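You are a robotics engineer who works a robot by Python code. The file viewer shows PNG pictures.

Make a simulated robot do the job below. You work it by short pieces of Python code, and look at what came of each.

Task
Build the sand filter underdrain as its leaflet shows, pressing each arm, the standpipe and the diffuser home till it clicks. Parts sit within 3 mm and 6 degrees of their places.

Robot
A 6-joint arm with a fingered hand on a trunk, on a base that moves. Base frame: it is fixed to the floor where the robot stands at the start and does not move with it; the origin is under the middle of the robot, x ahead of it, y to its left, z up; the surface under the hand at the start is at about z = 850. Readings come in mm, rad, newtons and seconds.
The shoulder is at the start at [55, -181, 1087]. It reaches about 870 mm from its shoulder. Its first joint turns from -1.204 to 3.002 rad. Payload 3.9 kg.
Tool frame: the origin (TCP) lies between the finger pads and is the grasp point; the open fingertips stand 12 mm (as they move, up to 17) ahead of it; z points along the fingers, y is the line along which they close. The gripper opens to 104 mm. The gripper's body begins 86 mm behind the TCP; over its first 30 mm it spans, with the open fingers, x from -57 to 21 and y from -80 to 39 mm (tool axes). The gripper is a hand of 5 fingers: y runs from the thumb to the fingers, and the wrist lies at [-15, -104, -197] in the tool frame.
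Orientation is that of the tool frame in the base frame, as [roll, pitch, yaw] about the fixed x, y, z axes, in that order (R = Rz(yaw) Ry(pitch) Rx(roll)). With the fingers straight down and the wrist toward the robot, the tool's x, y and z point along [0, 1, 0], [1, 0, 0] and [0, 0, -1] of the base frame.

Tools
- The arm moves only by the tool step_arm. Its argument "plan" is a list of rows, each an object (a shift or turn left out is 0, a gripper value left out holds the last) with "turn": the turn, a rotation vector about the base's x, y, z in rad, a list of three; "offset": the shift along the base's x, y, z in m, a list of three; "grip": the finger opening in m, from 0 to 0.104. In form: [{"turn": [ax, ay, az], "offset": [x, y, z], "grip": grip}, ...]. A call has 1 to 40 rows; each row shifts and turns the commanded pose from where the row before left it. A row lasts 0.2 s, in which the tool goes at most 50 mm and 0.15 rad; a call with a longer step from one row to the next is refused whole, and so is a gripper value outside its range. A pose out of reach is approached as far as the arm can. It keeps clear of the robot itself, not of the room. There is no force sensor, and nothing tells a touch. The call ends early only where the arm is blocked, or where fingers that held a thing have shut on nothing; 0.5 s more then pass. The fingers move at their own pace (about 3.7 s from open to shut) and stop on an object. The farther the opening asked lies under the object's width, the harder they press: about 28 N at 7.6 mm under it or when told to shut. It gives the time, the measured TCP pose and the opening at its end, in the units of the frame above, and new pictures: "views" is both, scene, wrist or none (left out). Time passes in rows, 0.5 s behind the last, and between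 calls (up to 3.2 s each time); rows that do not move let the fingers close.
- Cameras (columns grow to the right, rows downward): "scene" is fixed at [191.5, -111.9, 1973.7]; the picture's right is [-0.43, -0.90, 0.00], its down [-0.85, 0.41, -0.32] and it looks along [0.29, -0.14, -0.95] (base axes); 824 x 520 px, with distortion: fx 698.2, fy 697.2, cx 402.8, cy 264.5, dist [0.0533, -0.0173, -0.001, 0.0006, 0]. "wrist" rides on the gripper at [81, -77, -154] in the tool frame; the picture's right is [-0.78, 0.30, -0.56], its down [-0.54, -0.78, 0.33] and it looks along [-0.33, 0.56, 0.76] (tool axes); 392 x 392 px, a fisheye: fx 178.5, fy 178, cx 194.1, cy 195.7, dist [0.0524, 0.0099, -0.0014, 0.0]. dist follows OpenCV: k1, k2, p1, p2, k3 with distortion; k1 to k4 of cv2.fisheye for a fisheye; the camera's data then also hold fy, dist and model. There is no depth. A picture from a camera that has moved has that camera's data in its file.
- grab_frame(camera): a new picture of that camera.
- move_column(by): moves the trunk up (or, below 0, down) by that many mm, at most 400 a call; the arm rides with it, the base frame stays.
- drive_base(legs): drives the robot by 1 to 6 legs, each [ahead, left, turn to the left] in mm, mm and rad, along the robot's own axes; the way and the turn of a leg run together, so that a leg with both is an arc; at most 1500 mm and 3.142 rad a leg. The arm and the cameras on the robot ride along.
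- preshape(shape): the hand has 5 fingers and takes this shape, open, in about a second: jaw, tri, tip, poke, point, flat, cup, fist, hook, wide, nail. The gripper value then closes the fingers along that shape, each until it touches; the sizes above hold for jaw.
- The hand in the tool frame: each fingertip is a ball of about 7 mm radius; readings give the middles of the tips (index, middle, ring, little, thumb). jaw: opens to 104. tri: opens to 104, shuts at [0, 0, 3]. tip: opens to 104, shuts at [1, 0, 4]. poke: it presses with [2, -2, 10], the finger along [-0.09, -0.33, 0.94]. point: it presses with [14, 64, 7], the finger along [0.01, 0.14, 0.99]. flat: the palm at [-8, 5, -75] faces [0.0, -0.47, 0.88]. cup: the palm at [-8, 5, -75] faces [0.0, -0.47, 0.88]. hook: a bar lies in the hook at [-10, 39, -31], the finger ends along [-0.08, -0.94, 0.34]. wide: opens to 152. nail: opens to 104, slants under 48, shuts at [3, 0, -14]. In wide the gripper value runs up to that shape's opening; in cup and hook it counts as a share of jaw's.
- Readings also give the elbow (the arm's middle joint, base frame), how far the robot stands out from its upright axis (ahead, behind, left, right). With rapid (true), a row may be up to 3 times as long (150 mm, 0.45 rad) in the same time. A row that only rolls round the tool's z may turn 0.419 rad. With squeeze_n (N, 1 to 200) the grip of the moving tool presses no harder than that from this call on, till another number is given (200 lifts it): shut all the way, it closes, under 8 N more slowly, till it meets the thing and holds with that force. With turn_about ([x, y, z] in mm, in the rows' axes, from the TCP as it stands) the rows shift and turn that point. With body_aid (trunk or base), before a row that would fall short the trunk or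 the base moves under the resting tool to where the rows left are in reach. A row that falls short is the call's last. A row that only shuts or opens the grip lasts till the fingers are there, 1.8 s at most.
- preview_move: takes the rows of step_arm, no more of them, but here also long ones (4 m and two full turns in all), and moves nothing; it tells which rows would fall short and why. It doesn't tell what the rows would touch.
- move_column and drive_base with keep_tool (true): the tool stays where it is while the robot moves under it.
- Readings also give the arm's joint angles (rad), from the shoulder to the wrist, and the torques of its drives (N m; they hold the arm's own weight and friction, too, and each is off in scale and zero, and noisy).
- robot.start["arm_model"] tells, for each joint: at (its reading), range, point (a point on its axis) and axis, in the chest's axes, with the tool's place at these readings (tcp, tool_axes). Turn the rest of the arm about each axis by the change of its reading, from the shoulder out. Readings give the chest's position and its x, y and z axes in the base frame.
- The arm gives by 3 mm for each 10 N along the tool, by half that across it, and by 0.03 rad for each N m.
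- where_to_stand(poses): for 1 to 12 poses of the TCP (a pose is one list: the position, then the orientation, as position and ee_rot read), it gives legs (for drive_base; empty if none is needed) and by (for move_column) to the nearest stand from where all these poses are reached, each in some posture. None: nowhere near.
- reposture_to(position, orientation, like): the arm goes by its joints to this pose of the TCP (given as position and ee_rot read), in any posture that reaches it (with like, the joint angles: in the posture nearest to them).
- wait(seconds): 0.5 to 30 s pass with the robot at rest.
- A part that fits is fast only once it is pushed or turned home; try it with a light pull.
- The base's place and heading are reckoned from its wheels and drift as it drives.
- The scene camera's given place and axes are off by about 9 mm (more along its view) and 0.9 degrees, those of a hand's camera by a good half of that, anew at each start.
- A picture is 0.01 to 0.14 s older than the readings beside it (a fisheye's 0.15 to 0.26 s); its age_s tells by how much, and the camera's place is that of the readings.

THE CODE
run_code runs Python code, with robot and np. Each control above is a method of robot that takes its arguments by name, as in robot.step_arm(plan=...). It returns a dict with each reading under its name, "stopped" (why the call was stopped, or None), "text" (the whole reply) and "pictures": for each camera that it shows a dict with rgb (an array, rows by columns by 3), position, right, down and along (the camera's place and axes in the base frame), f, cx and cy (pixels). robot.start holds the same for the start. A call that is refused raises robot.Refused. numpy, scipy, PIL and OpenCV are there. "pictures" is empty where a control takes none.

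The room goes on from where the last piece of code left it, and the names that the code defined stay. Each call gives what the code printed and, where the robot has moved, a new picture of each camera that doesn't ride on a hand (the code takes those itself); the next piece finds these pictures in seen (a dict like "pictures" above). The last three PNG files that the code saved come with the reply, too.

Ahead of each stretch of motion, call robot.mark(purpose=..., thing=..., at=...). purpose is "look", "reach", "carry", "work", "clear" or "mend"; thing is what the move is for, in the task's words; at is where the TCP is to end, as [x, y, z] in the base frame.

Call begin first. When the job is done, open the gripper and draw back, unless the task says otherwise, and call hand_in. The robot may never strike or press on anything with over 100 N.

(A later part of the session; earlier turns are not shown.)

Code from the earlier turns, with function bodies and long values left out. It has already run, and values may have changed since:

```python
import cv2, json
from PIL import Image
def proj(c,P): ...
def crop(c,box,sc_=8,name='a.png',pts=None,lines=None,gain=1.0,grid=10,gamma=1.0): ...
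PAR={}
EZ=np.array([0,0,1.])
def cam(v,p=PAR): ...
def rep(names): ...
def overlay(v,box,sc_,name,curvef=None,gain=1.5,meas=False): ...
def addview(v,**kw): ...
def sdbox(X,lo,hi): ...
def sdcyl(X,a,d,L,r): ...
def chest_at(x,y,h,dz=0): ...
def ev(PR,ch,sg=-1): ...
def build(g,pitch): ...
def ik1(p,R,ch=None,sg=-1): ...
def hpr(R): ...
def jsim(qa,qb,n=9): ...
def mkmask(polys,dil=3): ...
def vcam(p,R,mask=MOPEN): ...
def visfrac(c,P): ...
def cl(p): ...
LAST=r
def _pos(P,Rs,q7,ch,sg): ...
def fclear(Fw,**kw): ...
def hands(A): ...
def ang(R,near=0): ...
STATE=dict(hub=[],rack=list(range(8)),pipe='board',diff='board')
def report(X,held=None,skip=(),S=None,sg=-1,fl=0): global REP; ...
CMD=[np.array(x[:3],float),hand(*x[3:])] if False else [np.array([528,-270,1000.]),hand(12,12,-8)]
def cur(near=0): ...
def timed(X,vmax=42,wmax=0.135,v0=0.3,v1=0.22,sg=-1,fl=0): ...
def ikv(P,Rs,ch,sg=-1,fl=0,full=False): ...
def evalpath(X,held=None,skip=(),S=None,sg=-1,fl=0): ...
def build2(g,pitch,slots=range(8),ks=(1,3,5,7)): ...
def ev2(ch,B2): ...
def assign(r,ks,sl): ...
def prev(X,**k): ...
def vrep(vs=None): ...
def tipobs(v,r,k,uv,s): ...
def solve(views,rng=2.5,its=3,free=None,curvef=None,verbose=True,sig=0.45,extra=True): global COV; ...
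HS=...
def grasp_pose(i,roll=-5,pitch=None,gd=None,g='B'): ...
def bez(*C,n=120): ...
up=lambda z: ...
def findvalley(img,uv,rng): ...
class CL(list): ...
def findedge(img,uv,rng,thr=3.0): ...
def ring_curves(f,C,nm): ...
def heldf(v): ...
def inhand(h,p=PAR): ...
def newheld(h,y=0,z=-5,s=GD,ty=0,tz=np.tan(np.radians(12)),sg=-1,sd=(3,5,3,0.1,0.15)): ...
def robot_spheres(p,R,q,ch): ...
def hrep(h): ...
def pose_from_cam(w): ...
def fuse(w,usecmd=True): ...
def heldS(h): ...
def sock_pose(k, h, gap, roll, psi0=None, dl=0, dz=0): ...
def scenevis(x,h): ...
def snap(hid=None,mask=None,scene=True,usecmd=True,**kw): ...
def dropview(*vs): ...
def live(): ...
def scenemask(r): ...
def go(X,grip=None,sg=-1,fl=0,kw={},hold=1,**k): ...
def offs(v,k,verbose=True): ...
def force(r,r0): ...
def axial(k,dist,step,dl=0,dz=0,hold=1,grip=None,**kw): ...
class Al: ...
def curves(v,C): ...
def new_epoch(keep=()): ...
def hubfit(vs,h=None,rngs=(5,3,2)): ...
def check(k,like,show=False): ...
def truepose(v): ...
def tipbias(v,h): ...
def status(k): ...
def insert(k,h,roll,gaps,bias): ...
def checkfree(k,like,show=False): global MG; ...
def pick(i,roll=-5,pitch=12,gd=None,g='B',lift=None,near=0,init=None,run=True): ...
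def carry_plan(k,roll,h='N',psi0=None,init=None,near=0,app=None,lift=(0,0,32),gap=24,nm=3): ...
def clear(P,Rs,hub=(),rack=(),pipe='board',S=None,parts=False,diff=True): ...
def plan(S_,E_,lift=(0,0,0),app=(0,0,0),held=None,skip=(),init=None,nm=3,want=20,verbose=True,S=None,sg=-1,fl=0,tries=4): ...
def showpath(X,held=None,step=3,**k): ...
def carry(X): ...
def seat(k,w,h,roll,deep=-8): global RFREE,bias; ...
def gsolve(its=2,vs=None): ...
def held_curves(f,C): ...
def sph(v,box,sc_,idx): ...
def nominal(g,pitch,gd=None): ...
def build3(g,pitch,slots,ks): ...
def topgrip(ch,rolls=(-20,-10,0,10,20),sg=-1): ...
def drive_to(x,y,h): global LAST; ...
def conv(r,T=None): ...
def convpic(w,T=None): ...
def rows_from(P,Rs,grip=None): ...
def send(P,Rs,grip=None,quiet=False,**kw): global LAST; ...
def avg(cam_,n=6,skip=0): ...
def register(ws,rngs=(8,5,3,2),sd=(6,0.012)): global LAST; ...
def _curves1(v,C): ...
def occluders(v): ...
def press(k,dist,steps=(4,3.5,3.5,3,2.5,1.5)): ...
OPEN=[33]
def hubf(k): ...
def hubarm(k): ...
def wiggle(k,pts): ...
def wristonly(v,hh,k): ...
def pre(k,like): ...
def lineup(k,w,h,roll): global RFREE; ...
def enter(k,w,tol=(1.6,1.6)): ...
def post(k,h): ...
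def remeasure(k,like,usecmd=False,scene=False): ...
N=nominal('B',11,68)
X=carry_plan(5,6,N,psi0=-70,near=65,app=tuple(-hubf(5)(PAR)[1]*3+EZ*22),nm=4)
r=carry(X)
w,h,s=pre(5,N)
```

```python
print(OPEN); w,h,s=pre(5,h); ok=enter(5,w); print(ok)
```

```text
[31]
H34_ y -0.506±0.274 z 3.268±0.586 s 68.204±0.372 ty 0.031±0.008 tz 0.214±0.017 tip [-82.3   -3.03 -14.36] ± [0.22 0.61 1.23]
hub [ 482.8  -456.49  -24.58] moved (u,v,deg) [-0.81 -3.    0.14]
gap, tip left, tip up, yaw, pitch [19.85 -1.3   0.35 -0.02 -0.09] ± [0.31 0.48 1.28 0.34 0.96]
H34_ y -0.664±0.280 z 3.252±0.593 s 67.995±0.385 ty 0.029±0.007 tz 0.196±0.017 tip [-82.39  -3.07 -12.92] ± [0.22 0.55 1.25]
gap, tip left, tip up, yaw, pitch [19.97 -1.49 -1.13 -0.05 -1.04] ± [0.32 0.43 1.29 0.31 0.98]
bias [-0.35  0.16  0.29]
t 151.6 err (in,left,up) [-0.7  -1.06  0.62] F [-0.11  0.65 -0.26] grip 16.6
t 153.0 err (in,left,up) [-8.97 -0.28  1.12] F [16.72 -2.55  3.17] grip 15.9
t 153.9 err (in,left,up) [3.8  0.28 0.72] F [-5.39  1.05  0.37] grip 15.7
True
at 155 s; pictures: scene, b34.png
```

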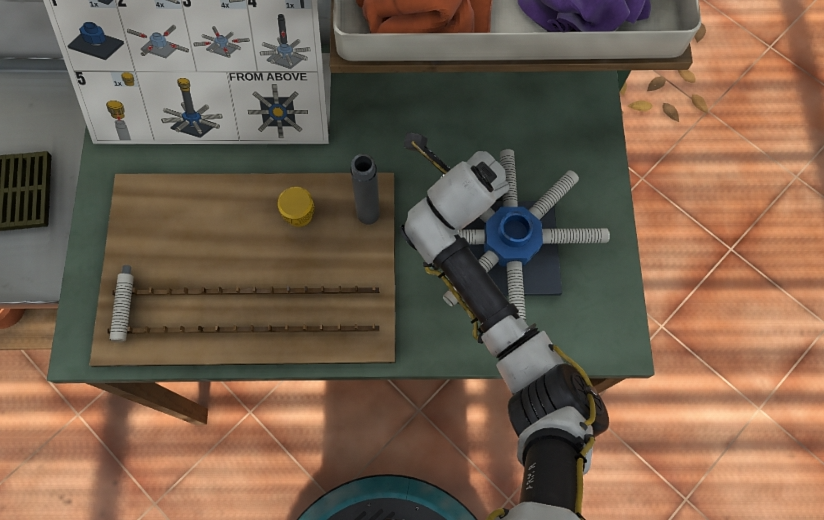

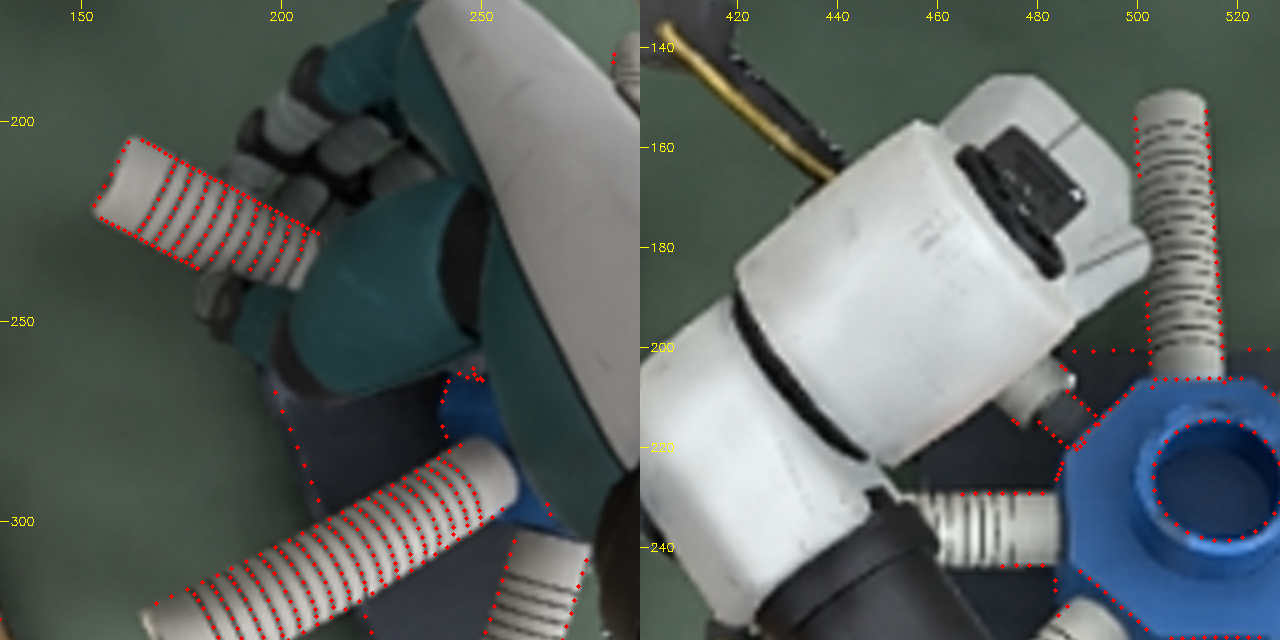

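```python
w_,h_,s_=post(5,h)
```

```text
H35_ y 0.246±0.310 z 4.584±0.702 s 73.066±0.454 ty 0.038±0.010 tz 0.227±0.019 tip [-86.8   -3.05 -15.11] ± [0.26 0.81 1.4 ]
hub [ 482.76 -456.43  -24.58] moved (u,v,deg) [-0.87 -2.96  0.14]
gap, tip left, tip up, yaw, pitch [ 1.61 -0.51  1.33 -0.23  0.71] ± [0.33 0.69 1.46 0.45 1.1 ]
height 95 mm from the tip 0.1
at 155 s; pictures: none, as the robot has not moved
```

```python
STATE['hub'].append(5)
for pitch in (0,3,6,9,12):
    N=nominal('B',pitch,69); PAR[N+'ty']=0.045
    s1='pitch %d pick:'%pitch
    for roll in (-25,-20,-15,-10,-5,0):
        G=grasp_pose(7,roll,pitch,69); q,ql,o=evalpath(G[None]); s1+=' r%d %.2f/%d'%(roll,ql[0],min(v[0] for v in o.values()))
    print(s1); s1='    place:'
    for roll in (-16,-12,-8,-4,0,4,8):
        Es=np.array([sock_pose(1,N,g_,roll,110) for g_ in (24,-7)]); q,ql,o=evalpath(Es); s1+=' r%d %.2f/%d'%(roll,ql.min(),min(v.min() for v in o.values()))
    print(s1)
print(cur(-60))
```

```text
pitch 0 pick: r-25 0.21/0 r-20 0.19/0 r-15 0.16/0 r-10 0.11/0 r-5 0.05/0 r0 -0.03/0
    place: r-16 -0.18/12 r-12 -0.08/13 r-8 0.04/13 r-4 0.12/13 r0 0.07/11 r4 0.00/10 r8 -0.11/9
pitch 3 pick: r-25 0.16/0 r-20 0.14/0 r-15 0.11/0 r-10 0.06/0 r-5 -0.00/0 r0 -0.07/0
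    place: r-16 -0.20/12 r-12 -0.10/12 r-8 -0.00/12 r-4 0.11/11 r0 0.10/10 r4 0.04/9 r8 -0.04/8
pitch 6 pick: r-25 0.09/0 r-20 0.08/0 r-15 0.05/0 r-10 -0.01/0 r-5 -0.07/0 r0 -0.12/0
    place: r-16 -0.23/11 r-12 -0.12/12 r-8 -0.06/11 r-4 0.05/10 r0 0.12/9 r4 0.08/8 r8 0.02/7
pitch 9 pick: r-25 -0.02/0 r-20 -0.04/0 r-15 -0.05/0 r-10 -0.08/0 r-5 -0.12/0 r0 -0.17/0
    place: r-16 -0.25/11 r-12 -0.15/11 r-8 -0.05/10 r-4 -0.00/9 r0 0.09/8 r4 0.11/7 r8 0.06/5
pitch 12 pick: r-25 -0.10/0 r-20 -0.09/0 r-15 -0.11/0 r-10 -0.13/0 r-5 -0.17/0 r0 -0.22/0
    place: r-16 -0.28/9 r-12 -0.18/10 r-8 -0.08/9 r-4 -0.05/8 r0 0.03/7 r4 0.12/5 r8 0.10/3
[ 593.84 -415.64  913.48  -67.86    6.     11.89]
at 155 s; pictures: none, as the robot has not moved
```

```python
X=pick(7,roll=-13,pitch=1,gd=69,near=-70,run=False); showpath(X); print(REP)
```

```text
path: qual 0.12 (at 0.75) jump 0.02 len 664 zmax 953 {'hub': 22, 'table': 8, 'pipe': 30, 'h6': 16, 'h4': 13, 'h5': 0, 'r7': 0, 'rail': 4}
23 rows
[ 592. -417.  930.  -68.    6.   12.] 0.45 {'hub': 22, 'h4': 20, 'h5': 3}
[ 563. -347.  953.  -50.    4.   11.] 0.45 {'h6': 21}
[ 543. -257.  952.  -28.    2.   10.] 0.54 {'h6': 26}
[ 543. -168.  949.   -5.   -0.    9.] 0.53 {}
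[558. -76. 945.  17.  -3.   8.] 0.31 {}
[588.  23. 938.  39.  -7.   5.] 0.17 {}
[624. 134. 925.  60. -12.   2.] 0.13 {'r7': 29}
[637. 170. 891.  65. -13.   1.] 0.16 {'table': 16, 'r7': 0, 'rail': 9}
{'q': np.float64(0.11816848312100262), 'jump': np.float64(0.02126109663457365), 'cl': {'shelf': 80, 'hub': 22, 'table': 8, 'pipe': 30, 'diff': 78, 'h6': 16, 'h4': 13, 'h2': 86, 'h0': 100, 'h3': 54, 'h7': 70, 'h5': 0, 'r7': 0, 'rail': 4}}
at 155 s; pictures: scene
```

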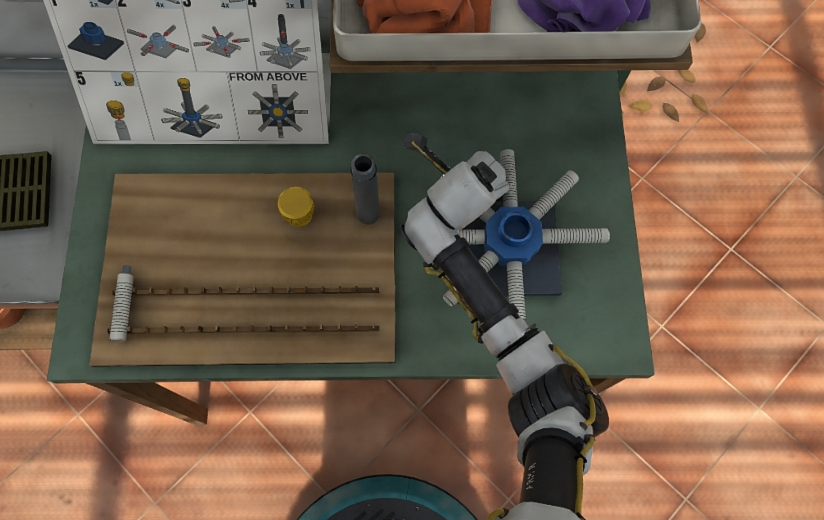

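```python
print(HS[np.linalg.norm(HS[:,:3]-[81,-77,-154],axis=1)<60])
assert (np.linalg.norm(HS[:,:3]-[81,-77,-154],axis=1)<30).any()
pick(7,roll=-13,pitch=1,gd=69,near=-70)
```

```text
[[  84.96  -83.72 -163.12   22.  ]
 [  34.96  -94.12 -180.2    22.  ]]
path: qual 0.12 (at 0.75) jump 0.02 len 664 zmax 953 {'hub': 22, 'table': 8, 'pipe': 30, 'h6': 16, 'h4': 13, 'h5': 0, 'r7': 0, 'rail': 4}
t 159.7 23 rows; pos [637.94 171.96 885.4 ] err [0.33 0.78 1.84] mrad [ 0.68  9.57 -1.4 ] grip 34.2  
17.2 [[6.1, 15.6, 2.7], [-9.9, 16.4, 3.5], [-28.1, 15.4, 1.3], [-43.4, 12.8, -13.4], [-0.4, -16.6, 2.9]]
at 161 s; pictures: scene
```

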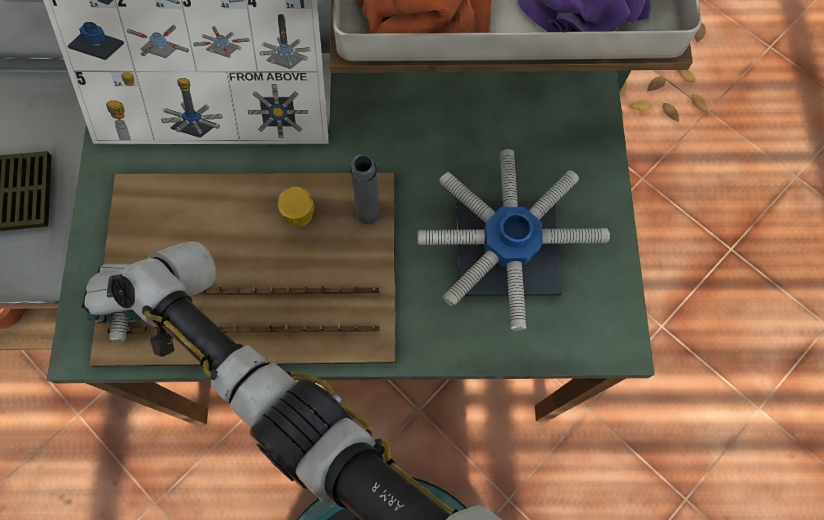

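```python
N=nominal('B',1,69); PAR[N+'ty']=0.045
D=hubf(1)(PAR)[1]
X=carry_plan(1,-4,N,psi0=110,near=65,app=tuple(-D*6+EZ*14)); showpath(X,heldS(N),step=2); print(REP)
```

```text
path: qual 0.10 (at 0.86) jump 0.03 len 781 zmax 960 {'hub': 43, 'table': 8, 'h0': 16, 'h7': 18, 'rail': 4, 'Hhub': 3, 'Htable': 9, 'Hh2': 21, 'Hh0': 14, 'Hh7': 23, 'Hrail': -5}
23 rows
[637. 171. 897.  65. -13.   1.] 0.18 {'table': 21, 'rail': 12, 'Htable': 22, 'Hrail': 6}
[620. 134. 918.  68. -14.   1.] 0.2 {'rail': 28, 'Hrail': 26}
[586.  61. 930.  74. -16.   0.] 0.37 {}
[552. -12. 939.  80. -18.  -0.] 0.57 {}
[517. -85. 947.  86. -20.  -1.] 0.53 {}
[ 483. -158.  953.   91.  -21.   -1.] 0.37 {}
[ 448. -232.  957.   97.  -23.   -1.] 0.24 {}
[ 414. -306.  960.  102.  -23.   -1.] 0.15 {'h7': 20, 'Hh7': 26}
[ 382. -380.  958.  107.  -22.   -1.] 0.12 {'h0': 20, 'Hh0': 22, 'Hh7': 23}
[ 354. -454.  949.  111.  -17.   -1.] 0.11 {'h0': 28, 'Hhub': 15, 'Hh0': 14}
[ 349. -498.  928.  113.   -7.   -0.] 0.1 {'Hhub': 7, 'Hh0': 22}
[ 355. -504.  910.  113.   -4.    0.] 0.14 {'Hhub': 3, 'Hh2': 21, 'Hh0': 21}
{'q': np.float64(0.10232990676855523), 'jump': np.float64(0.025840223111492477), 'cl': {'shelf': 124, 'hub': 43, 'table': 8, 'pipe': 65, 'diff': 126, 'h6': 95, 'h4': 127, 'h2': 53, 'h0': 16, 'h3': 100, 'h7': 18, 'h5': 123, 'rail': 4, 'Hshelf': 272, 'Hhub': 3, 'Htable': 9, 'Hpipe': 91, 'Hdiff': 81, 'Hh6': 58, 'Hh4': 83, 'Hh2': 21, 'Hh0': 14, 'Hh3': 56, 'Hh7': 23, 'Hh5': 87, 'Hrail': -5}}
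at 161 s; pictures: scene
```

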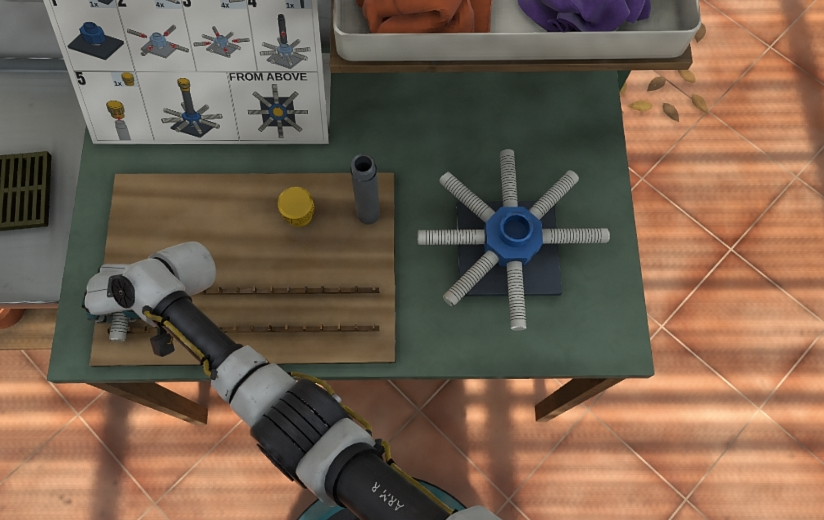

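```python
r=carry(X)
```

```text
t 167.0 23 rows; pos [ 354.49 -503.43  910.7 ] err [-0.13  0.67  0.4 ] mrad [ 3.55  6.61 -1.31] grip 16.2
at 167 s; pictures: scene
```

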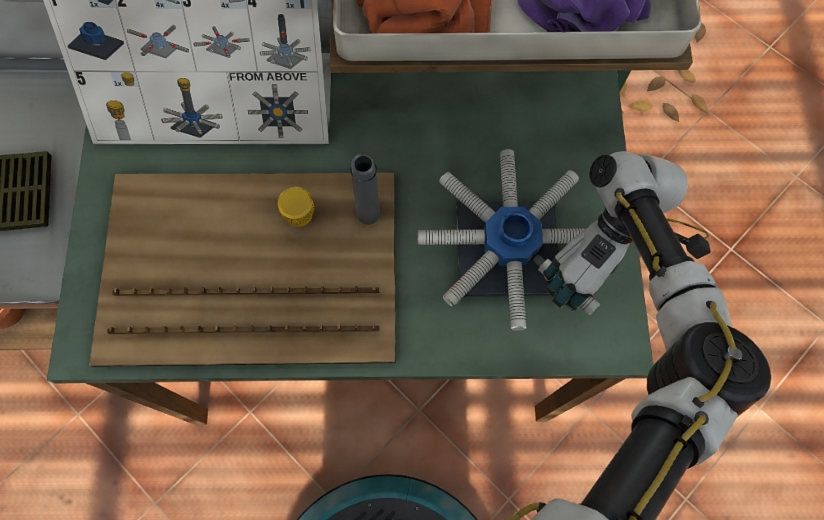

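```python
w,h,s=pre(1,N)
```

```text
H36_ y -0.155±0.129 z 3.993±0.244 s 70.020±0.149 ty 0.047±0.002 tz 0.020±0.005 tip [-85.91  -4.2    2.31] ± [0.14 0.2  0.4 ]
hub [ 482.8  -456.35  -24.59] moved (u,v,deg) [-0.87 -2.88  0.14]
gap, tip left, tip up, yaw, pitch [21.99 -0.46 -3.54 -0.28  0.36] ± [0.2  0.19 0.41 0.13 0.26]
H36_ y -0.578±0.399 z 3.204±0.757 s 69.491±0.499 ty 0.042±0.007 tz 0.009±0.013 tip [-85.41  -4.17   2.45] ± [0.47 0.48 0.82]
gap, tip left, tip up, yaw, pitch [22.5  -0.41 -3.69  0.05 -0.24] ± [0.52 0.53 0.82 0.42 0.7 ]
bias [-0.09 -0.26 -0.33]
at 167 s; pictures: b36.png
```

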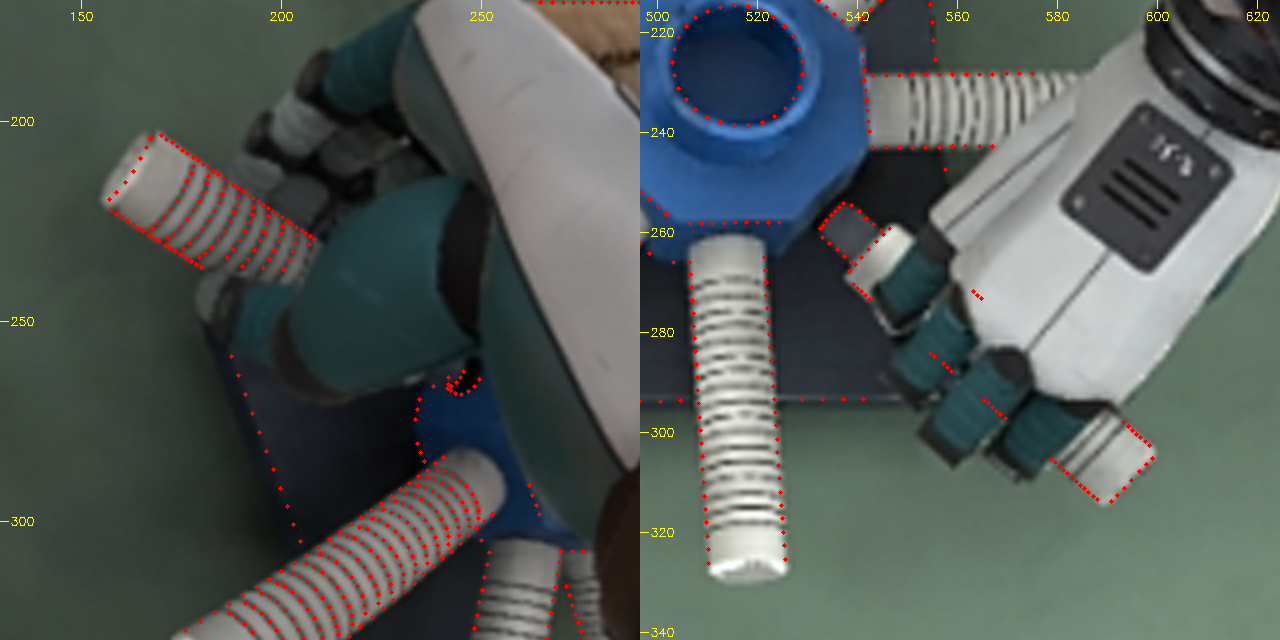

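```python
lineup(1,w,h,-4); print(cur(110))
```

```text
[ 357.38 -502.83  914.87  113.11   -4.      0.94]
at 168 s; pictures: scene
```

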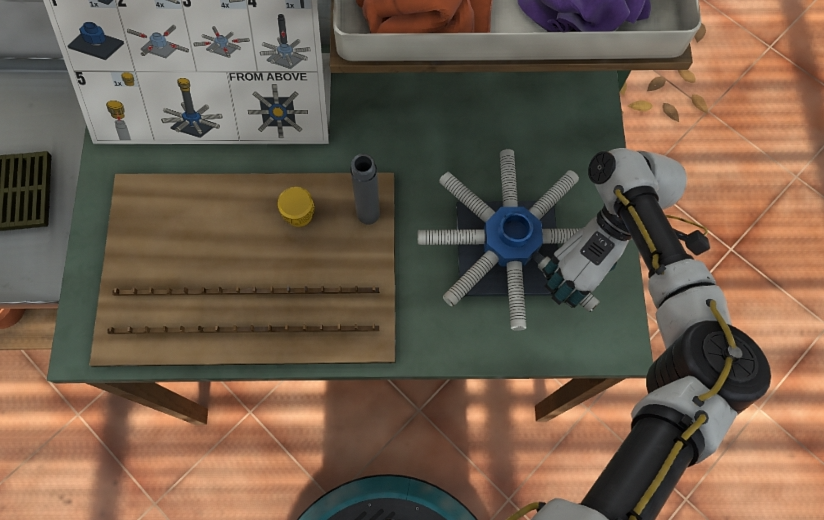

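```python
w,h,s=pre(1,h); ok=enter(1,w); print(ok)
```

```text
H37_ y -0.319±0.134 z 3.782±0.252 s 69.952±0.154 ty 0.051±0.002 tz 0.021±0.005 tip [-85.82  -4.72   1.96] ± [0.15 0.21 0.41]
hub [ 482.82 -456.36  -24.58] moved (u,v,deg) [-0.84 -2.88  0.15]
gap, tip left, tip up, yaw, pitch [19.18 -1.27  1.32 -0.43  0.07] ± [0.21 0.2  0.42 0.13 0.27]
H37_ y -0.275±0.404 z 3.854±0.763 s 69.937±0.506 ty 0.049±0.007 tz 0.018±0.013 tip [-85.82  -4.47   2.31] ± [0.47 0.51 0.88]
gap, tip left, tip up, yaw, pitch [19.22 -0.97  1.02 -0.28 -0.1 ] ± [0.51 0.56 0.87 0.44 0.75]
bias [-0.23 -1.01  0.76]
t 169.3 err (in,left,up) [-3.28  0.14  0.67] F [9.8  0.2  0.47] grip 16.3
False
at 169 s; pictures: scene, b37.png
```

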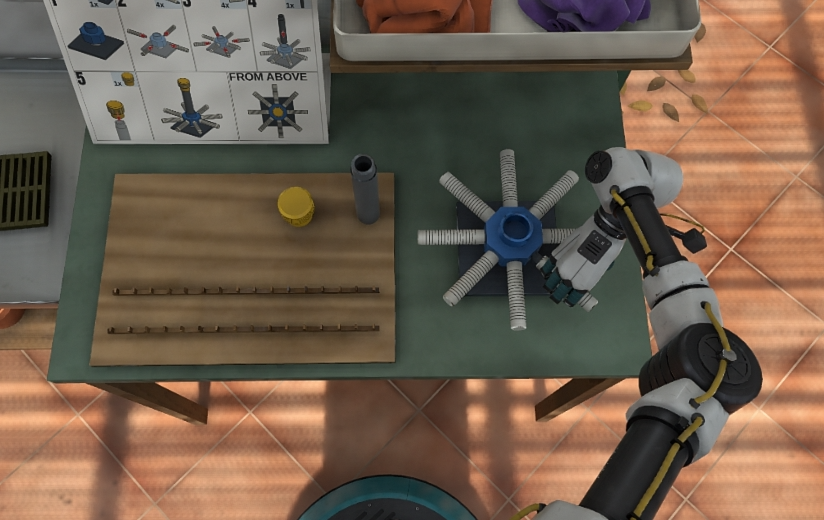

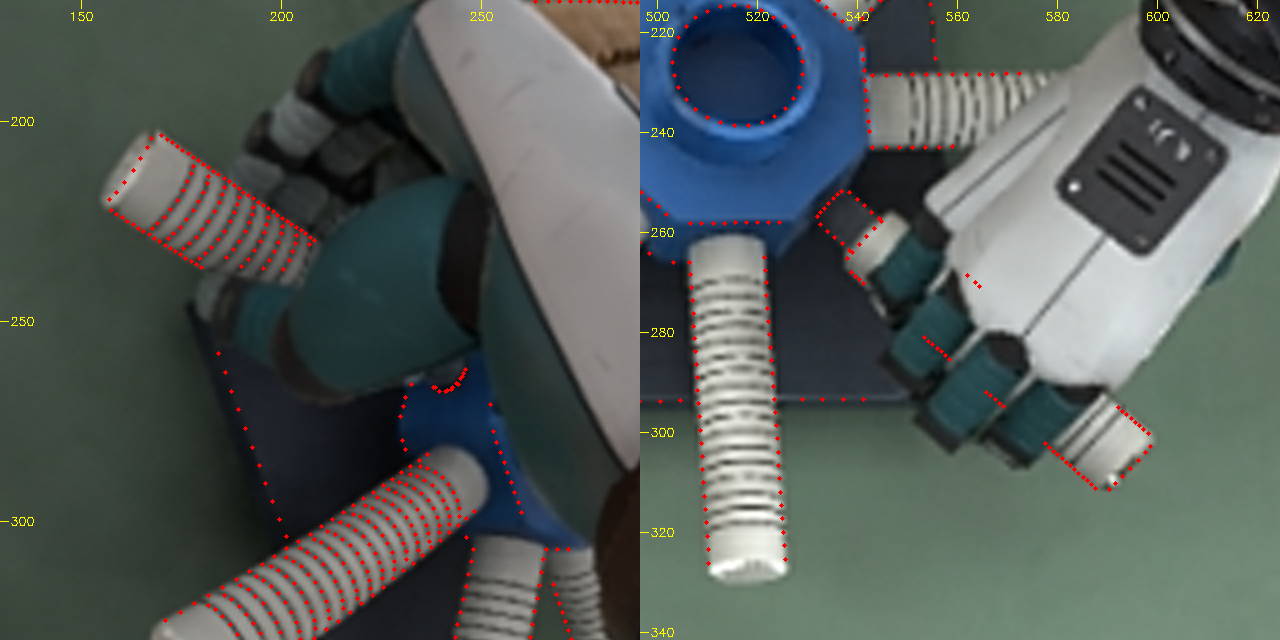

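```python
w,h,s=pre(1,h)
crop(w,(225,260,265,300),16,'c1.png') if False else None
Image.fromarray(np.hstack([overlay(w,(220,255,270,305),12,None),cv2.resize(np.clip(w['rgb'][255:305,220:270]*1.8,0,255).astype(np.uint8),(600,600),interpolation=cv2.INTER_CUBIC)])).save('c1.png')
```

```text
H38_ y -0.072±0.128 z 4.462±0.238 s 64.458±0.139 ty 0.034±0.003 tz 0.050±0.006 tip [-80.31  -2.82   0.42] ± [0.13 0.28 0.52]
ring shift 5
H38_ y -0.129±0.109 z 4.287±0.214 s 69.420±0.135 ty 0.033±0.002 tz 0.053±0.005 tip [-85.25  -2.97  -0.23] ± [0.12 0.2  0.4 ]
hub [ 482.81 -456.35  -24.59] moved (u,v,deg) [-0.86 -2.87  0.14]
gap, tip left, tip up, yaw, pitch [16.5   0.17  1.38  0.34  0.97] ± [0.2  0.25 0.54 0.15 0.33]
H38_ y -0.531±0.379 z 3.401±0.741 s 68.588±0.503 ty 0.019±0.007 tz 0.025±0.014 tip [-84.55  -2.14   1.33] ± [0.47 0.51 0.94]
gap, tip left, tip up, yaw, pitch [17.27  1.48  0.74  1.48 -0.12] ± [0.51 0.56 0.93 0.45 0.79]
bias [-4.4  -1.57 -0.08]
at 169 s; pictures: b38.png, c1.png
```

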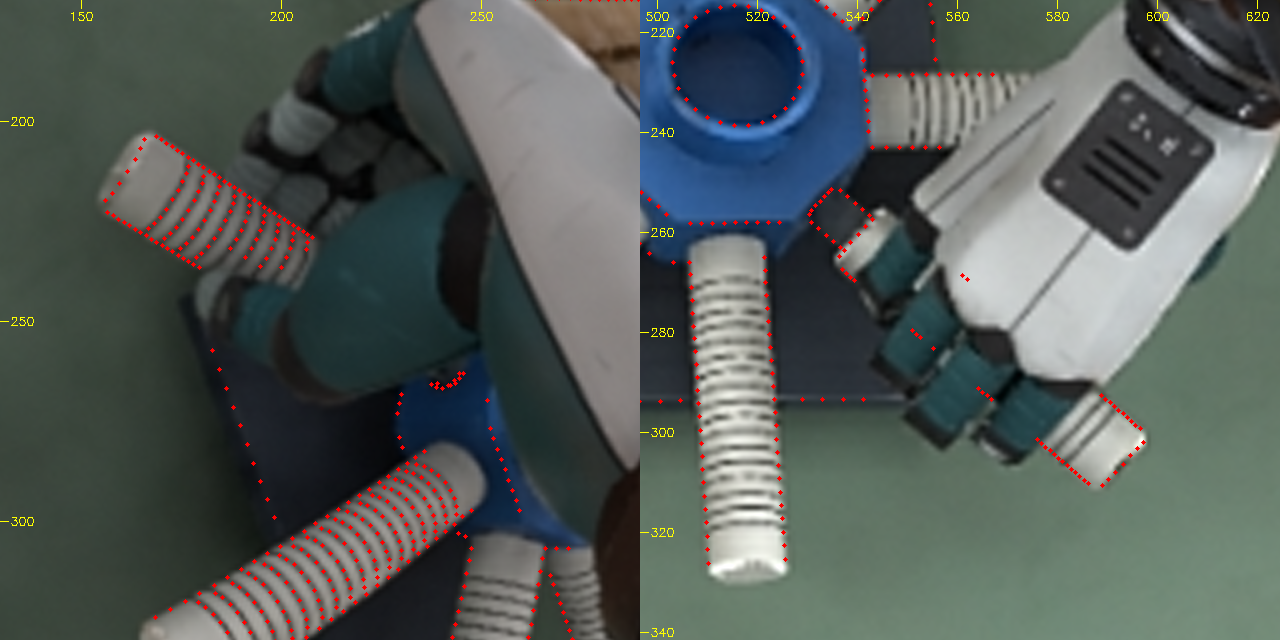

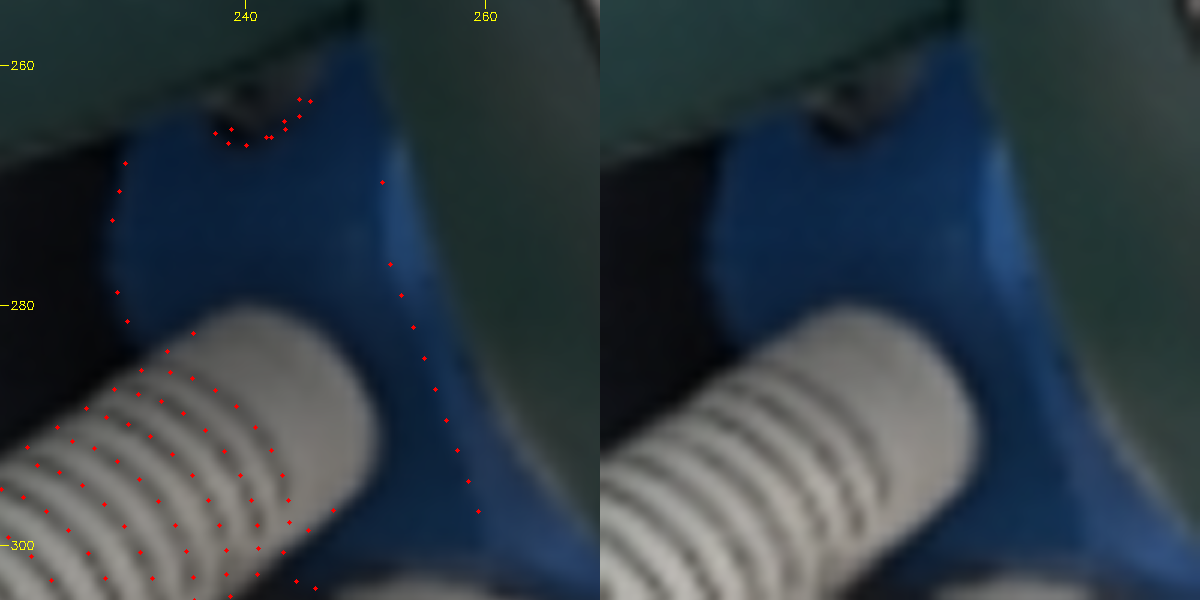

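```python
print({k:round(v,2) for k,v in PAR.items() if not k.startswith(('v','H','N','g','e')) })
A,D=hubf(1)(PAR); Lf=np.cross(EZ,D); c_=cam(w)
print('px per mm: in',proj(c_,A+D)[0]-proj(c_,A)[0],'left',proj(c_,A+Lf)[0]-proj(c_,A)[0],'up',proj(c_,A+EZ)[0]-proj(c_,A)[0],'centre',proj(c_,A))
ww=avg('wrist',24,3)
x0,y0,n_,z_=230,252,22,36
im=cv2.resize(np.clip((np.asarray(ww['rgb'],float)[y0:y0+n_,x0:x0+n_]/255)**0.6*400,0,255).astype(np.uint8),None,fx=z_,fy=z_,interpolation=cv2.INTER_CUBIC)
im2=im.copy()
for t in np.linspace(0,2*np.pi,48,endpoint=False):
    p=proj(c_,A+8.3*(np.cos(t)*Lf+np.sin(t)*EZ))[0]; cv2.circle(im2,tuple(((p-[x0,y0]+0.5)*z_).astype(int).tolist()),3,(255,0,0),-1)
Image.fromarray(np.hstack([im,im2])).save('c2.png')
```

```text
{'st0': np.float64(0.42), 'sr0': np.float64(-0.0), 'wt0': np.float64(3.53), 'wr0': np.float64(0.0), 'st1': np.float64(-1.6), 'sr1': np.float64(0.0), 'wt1': np.float64(-1.78), 'wr1': np.float64(-0.01), 'st2': np.float64(-8.24), 'sr2': np.float64(-0.01), 'wt2': np.float64(-5.31), 'wr2': np.float64(-0.0), 'sbias': np.float64(0.03), 'wbias': np.float64(0.09), 'hx': np.float64(482.81), 'hy': np.float64(-456.35), 'pa': np.float64(-24.59), 'ha': np.float64(-24.59), 'ps': np.float64(84.6), 'pz': np.float64(863.56), 'ap': np.float64(44.92), 'hz1': np.float64(929.9), 'hz0': np.float64(890.85), 'oz': np.float64(909.6), 'or': np.float64(7.18), 'cz': np.float64(952.94), 'cri': np.float64(20.52), 'cro': np.float64(26.5), 'bx': np.float64(641.57), 'by': np.float64(-46.54), 'ba': np.float64(-24.59), 'bu': np.float64(169.5), 'bv': np.float64(244.42), 'bz': np.float64(859.47), 'az': np.float64(880.06), 'aL': np.float64(108.91), 'aR': np.float64(11.89), 'sL': np.float64(16.52), 'sR': np.float64(6.94), 'px': np.float64(640.08), 'py': np.float64(-265.7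), 'pz1': np.float64(1050.57), 'pR': np.float64(19.76), 'pri': np.float64(12.63), 'dx': np.float64(690.03), 'dy': np.float64(-156.55), 'dz1': np.float64(911.23), 'dR': np.float64(29.12), 'ax0': np.float64(536.58), 'ay0': np.float64(-213.29), 'aa0': np.float64(-24.48), 'ax1': np.float64(559.91), 'ay1': np.float64(-162.38), 'aa1': np.float64(-24.52), 'ax2': np.float64(583.44), 'ay2': np.float64(-111.67), 'aa2': np.float64(-24.7), 'ax3': np.float64(606.58), 'ay3': np.float64(-60.71), 'aa3': np.float64(-24.8), 'ax4': np.float64(629.78), 'ay4': np.float64(-9.66), 'aa4': np.float64(-24.7), 'ax5': np.float64(653.1), 'ay5': np.float64(41.17), 'aa5': np.float64(-24.8), 'ax6': np.float64(676.68), 'ay6': np.float64(91.97), 'aa6': np.float64(-24.76), 'ax7': np.float64(700.01), 'ay7': np.float64(142.9), 'aa7': np.float64(-24.7), 'wbiasA': np.float64(-0.02), 'sbiasA': np.float64(0.01), 'rg0': np.float64(15.32), 'rgp': np.float64(5.01), 'rgR': np.float64(11.77), 'hx@1': np.float64(484.78), 'hy@1': np.float64(-454.09), 'pa@1': np.float64(-24.73), 'hx@2': np.float64(484.86), 'hy@2': np.float64(-454.03), 'pa@2': np.float64(-24.81), 'hx@3': np.float64(483.07), 'hy@3': np.float64(-456.9), 'pa@3': np.float64(-24.74), 'hx@4': np.float64(482.8), 'hy@4': np.float64(-456.89), 'pa@4': np.float64(-24.61), 'hx@5': np.float64(483.3), 'hy@5': np.float64(-456.67), 'pa@5': np.float64(-24.56), 'hx@6': np.float64(482.75), 'hy@6': np.float64(-456.81), 'pa@6': np.float64(-24.56), 'hx@7': np.float64(483.01), 'hy@7': np.float64(-457.02), 'pa@7': np.float64(-24.46), 'hx@8': np.float64(483.15), 'hy@8': np.float64(-456.77), 'pa@8': np.float64(-24.58), 'hx@9': np.float64(482.73), 'hy@9': np.float64(-456.88), 'pa@9': np.float64(-24.54), 'hx@10': np.float64(482.73), 'hy@10': np.float64(-456.93), 'pa@10': np.float64(-24.63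), 'hx@11': np.float64(483.05), 'hy@11': np.float64(-456.92), 'pa@11': np.float64(-24.37), 'hx@12': np.float64(482.7), 'hy@12': np.float64(-456.66), 'pa@12': np.float64(-24.47), 'hx@13': np.float64(482.91), 'hy@13': np.float64(-456.51), 'pa@13': np.float64(-24.2), 'hx@14': np.float64(482.95), 'hy@14': np.float64(-456.71), 'pa@14': np.float64(-24.35), 'hx@15': np.float64(483.0), 'hy@15': np.float64(-456.36), 'pa@15': np.float64(-24.28), 'hx@16': np.float64(482.89), 'hy@16': np.float64(-456.45), 'pa@16': np.float64(-24.65), 'hx@17': np.float64(482.83), 'hy@17': np.float64(-456.49), 'pa@17': np.float64(-24.56), 'hx@18': np.float64(482.6), 'hy@18': np.float64(-456.46), 'pa@18': np.float64(-24.61), 'hgap': np.float64(1.64), 'hx@19': np.float64(482.83), 'hy@19': np.float64(-456.39), 'pa@19': np.float64(-24.55), 'hx@20': np.float64(482.93), 'hy@20': np.float64(-456.42), 'pa@20': np.float64(-24.55), 'hdz': np.float64(1.2), 'hx@21': 482.74, 'hy@21': -456.43, 'pa@21': -24.6, 'hx@22': 482.86, 'hy@22': -456.43, 'pa@22': -24.55, 'hx@23': 482.75, 'hy@23': -456.43, 'pa@23': -24.57, 'hx@24': 482.85, 'hy@24': -456.38, 'pa@24': -24.56, 'hx@25': 482.83, 'hy@25': -456.38, 'pa@25': -24.57, 'hx@26': 482.78, 'hy@26': -456.38, 'pa@26': -24.58, 'hx@27': 482.78, 'hy@27': -456.44, 'pa@27': -24.58, 'hx@28': 482.66, 'hy@28': -456.41, 'pa@28': -24.53, 'hx@29': 482.77, 'hy@29': -456.51, 'pa@29': -24.56, 'hx@30': 482.79, 'hy@30': -456.42, 'pa@30': -24.59, 'hx@31': 482.8, 'hy@31': -456.49, 'pa@31': -24.58, 'hx@32': 482.76, 'hy@32': -456.43, 'pa@32': -24.58, 'hx@33': 482.8, 'hy@33': -456.35, 'pa@33': -24.59, 'hx@34': 482.82, 'hy@34': -456.36, 'pa@34': -24.58}
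px per mm: in [0.49 0.29] left [ 0.13 -0.69] up [ 0.56 -0.11] centre [[241.55 261.49]]
at 169 s; pictures: c2.png
```

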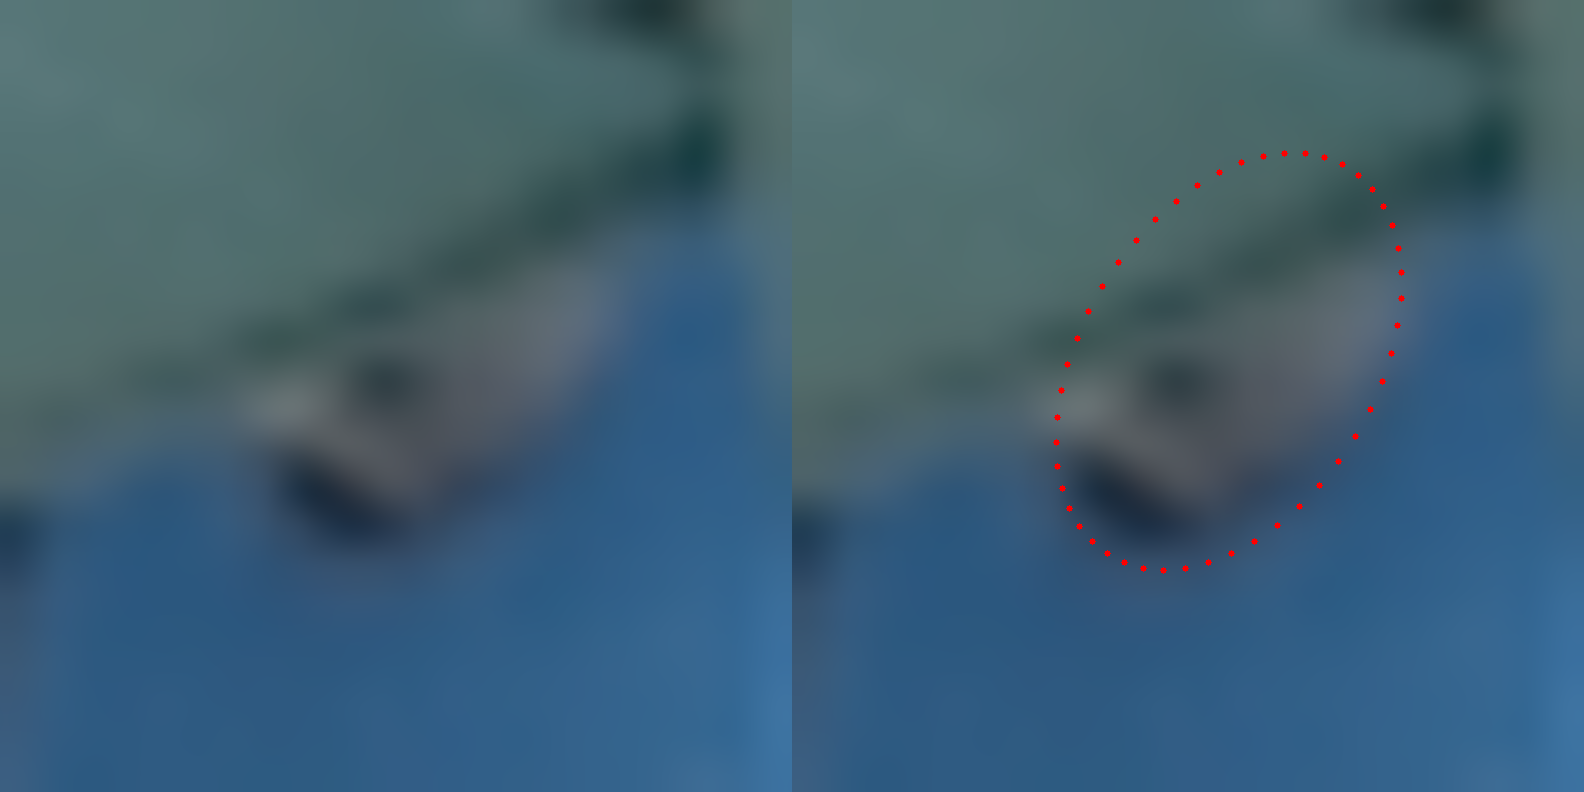

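```python
robot.mark(purpose='mend',thing='arm',at=cl(CMD[0]-D*6.5))
wiggle(1,[(-4,0,0),(-7.6,-0.6,-1.1),(-7.6,-0.7,-1.3),(-6.5,-0.7,-1.3)]); RFREE=LAST
```

```text
t 170.3 err (in,left,up) [1.45 0.12 1.97] F [ 0.43  0.6  -0.16] grip 16.3
at 170 s; pictures: scene
```

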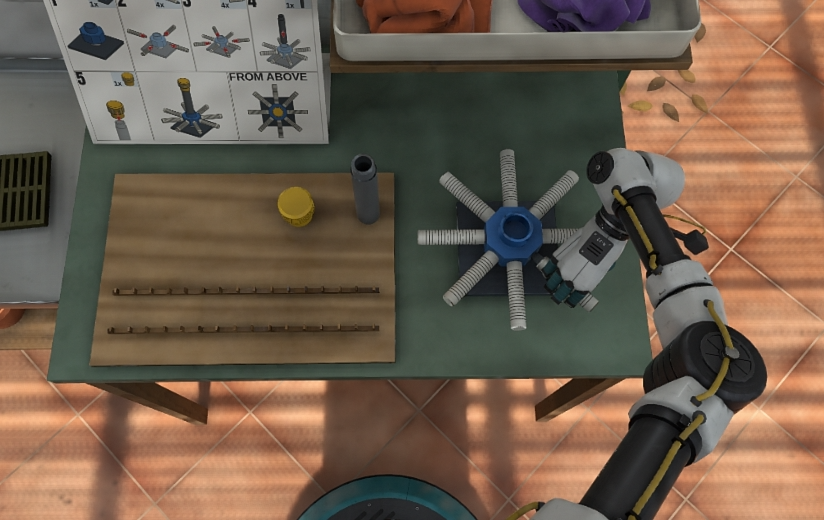

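```python
w,h,s=pre(1,h)
def zoomtip(w,k,name):
    A,D=hubf(k)(PAR); Lf=np.cross(EZ,D); c_=cam(w); ww=avg('wrist',16,3); c0=proj(c_,A)[0].astype(int)
    x0,y0,n_,z_=c0[0]-11,c0[1]-9,22,30
    im=cv2.resize(np.clip((np.asarray(ww['rgb'],float)[y0:y0+n_,x0:x0+n_]/255)**0.6*400,0,255).astype(np.uint8),None,fx=z_,fy=z_,interpolation=cv2.INTER_CUBIC)
    im2=im.copy()
    for t in np.linspace(0,2*np.pi,48,endpoint=False):
        p=proj(c_,A+7.5*(np.cos(t)*Lf+np.sin(t)*EZ))[0]; cv2.circle(im2,tuple(((p-[x0,y0]+0.5)*z_).astype(int).tolist()),3,(255,0,0),-1)
        p=proj(c_,A-D*(w['o'][0]-16.5)+7*(np.cos(t)*Lf+np.sin(t)*EZ))[0]; cv2.circle(im2,tuple(((p-[x0,y0]+0.5)*z_).astype(int).tolist()),3,(255,255,0),-1)
    Image.fromarray(np.hstack([im,im2])).save(name)
zoomtip(w,1,'c3.png')
```

```text
H39_ y -0.886±0.152 z 3.210±0.287 s 69.345±0.177 ty 0.043±0.003 tz 0.024±0.006 tip [-85.24  -4.52   1.18] ± [0.17 0.27 0.52]
hub [ 482.8  -456.4   -24.58] moved (u,v,deg) [-0.84 -2.92  0.15]
gap, tip left, tip up, yaw, pitch [17.67 -0.14  0.65  0.12 -0.04] ± [0.22 0.24 0.53 0.16 0.34]
H39_ y -0.341±0.395 z 3.765±0.736 s 69.820±0.482 ty 0.039±0.007 tz 0.040±0.013 tip [-85.69  -3.64   0.35] ± [0.43 0.6  0.9 ]
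gap, tip left, tip up, yaw, pitch [17.27  0.71  1.72  0.3   0.97] ± [0.48 0.64 0.9  0.45 0.74]
bias [ 0.82 -0.18  1.37]
at 170 s; pictures: b39.png, c3.png
```

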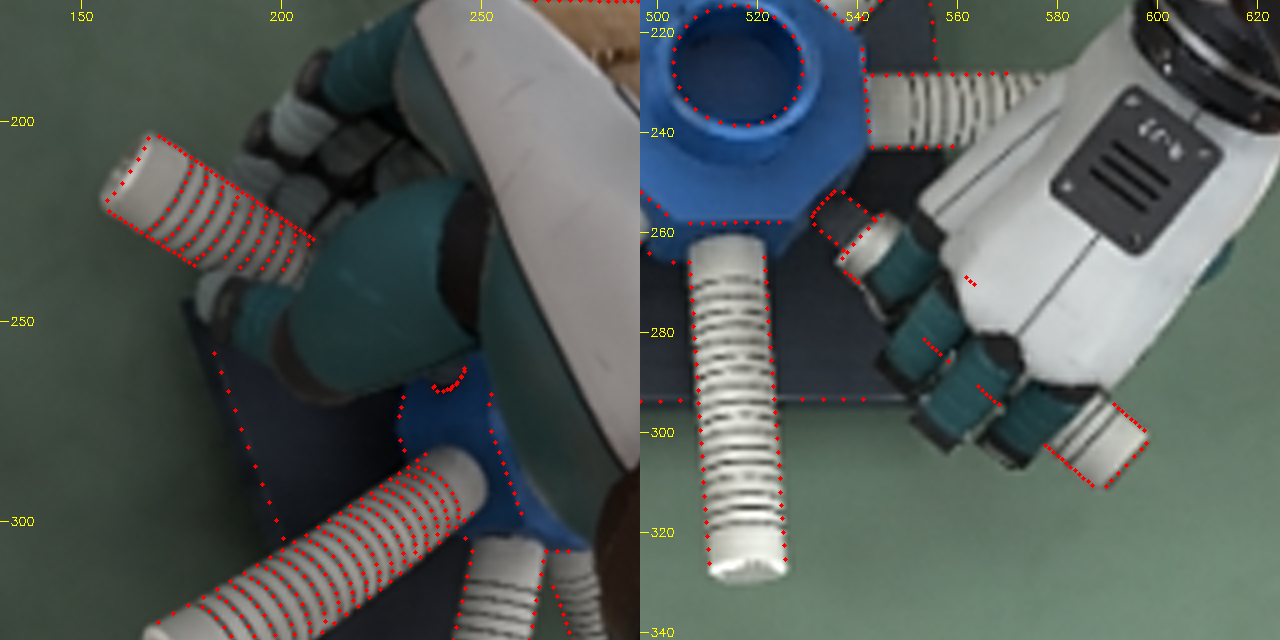

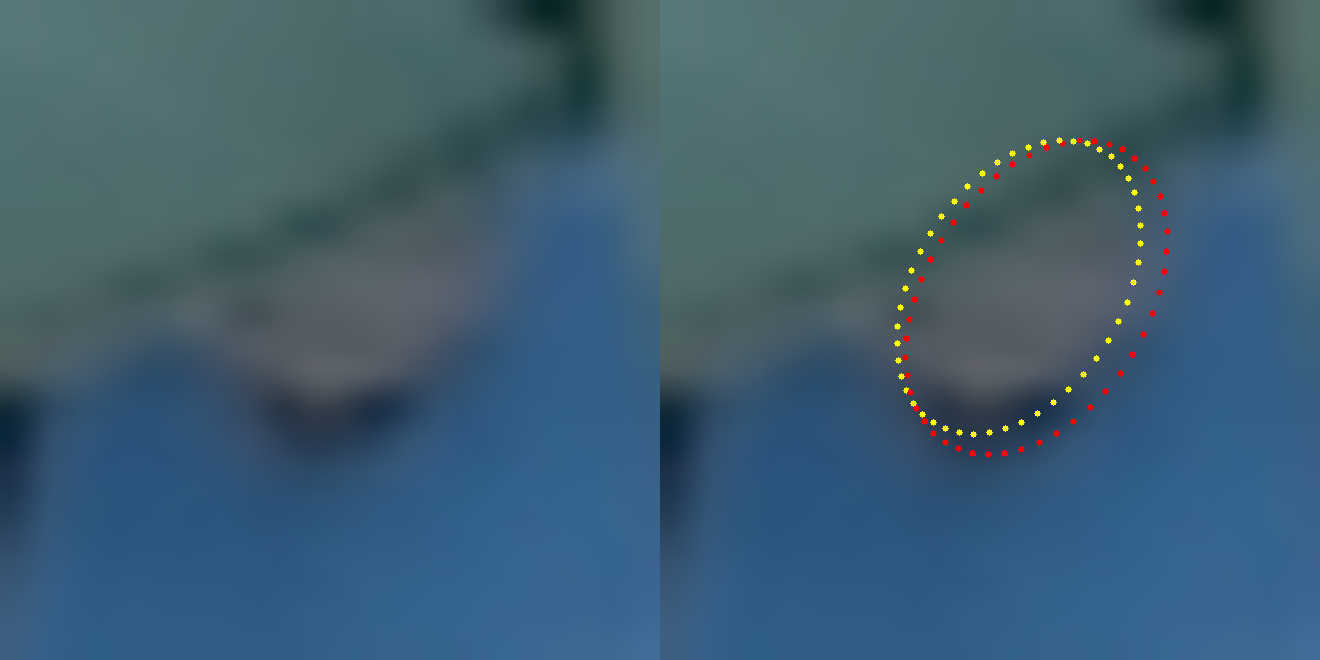

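```python
robot.mark(purpose='work',thing='arm',at=cl(CMD[0]+D*16.5))
e=wiggle(1,[(-0.3,-0.5,-1.3),(0.5,-0.5,-1.1),(2,-0.45,-0.9),(4.3,-0.4,-0.7),(7,-0.3,-0.5)])
ok=abs(e[0])<2.2 and press(1,18.4-7+8); print(ok)
```

```text
t 171.6 err (in,left,up) [0.73 0.63 0.67] F [ 0.6  -0.11  0.31] grip 16.3
t 173.2 err (in,left,up) [-7.62 -0.1   0.87] F [15.01 -2.14 -1.11] grip 16.3
t 174.1 err (in,left,up) [ 4.33 -0.69  2.57] F [-1.97 -1.51 -0.78] grip 17.0
True
at 175 s; pictures: scene
```

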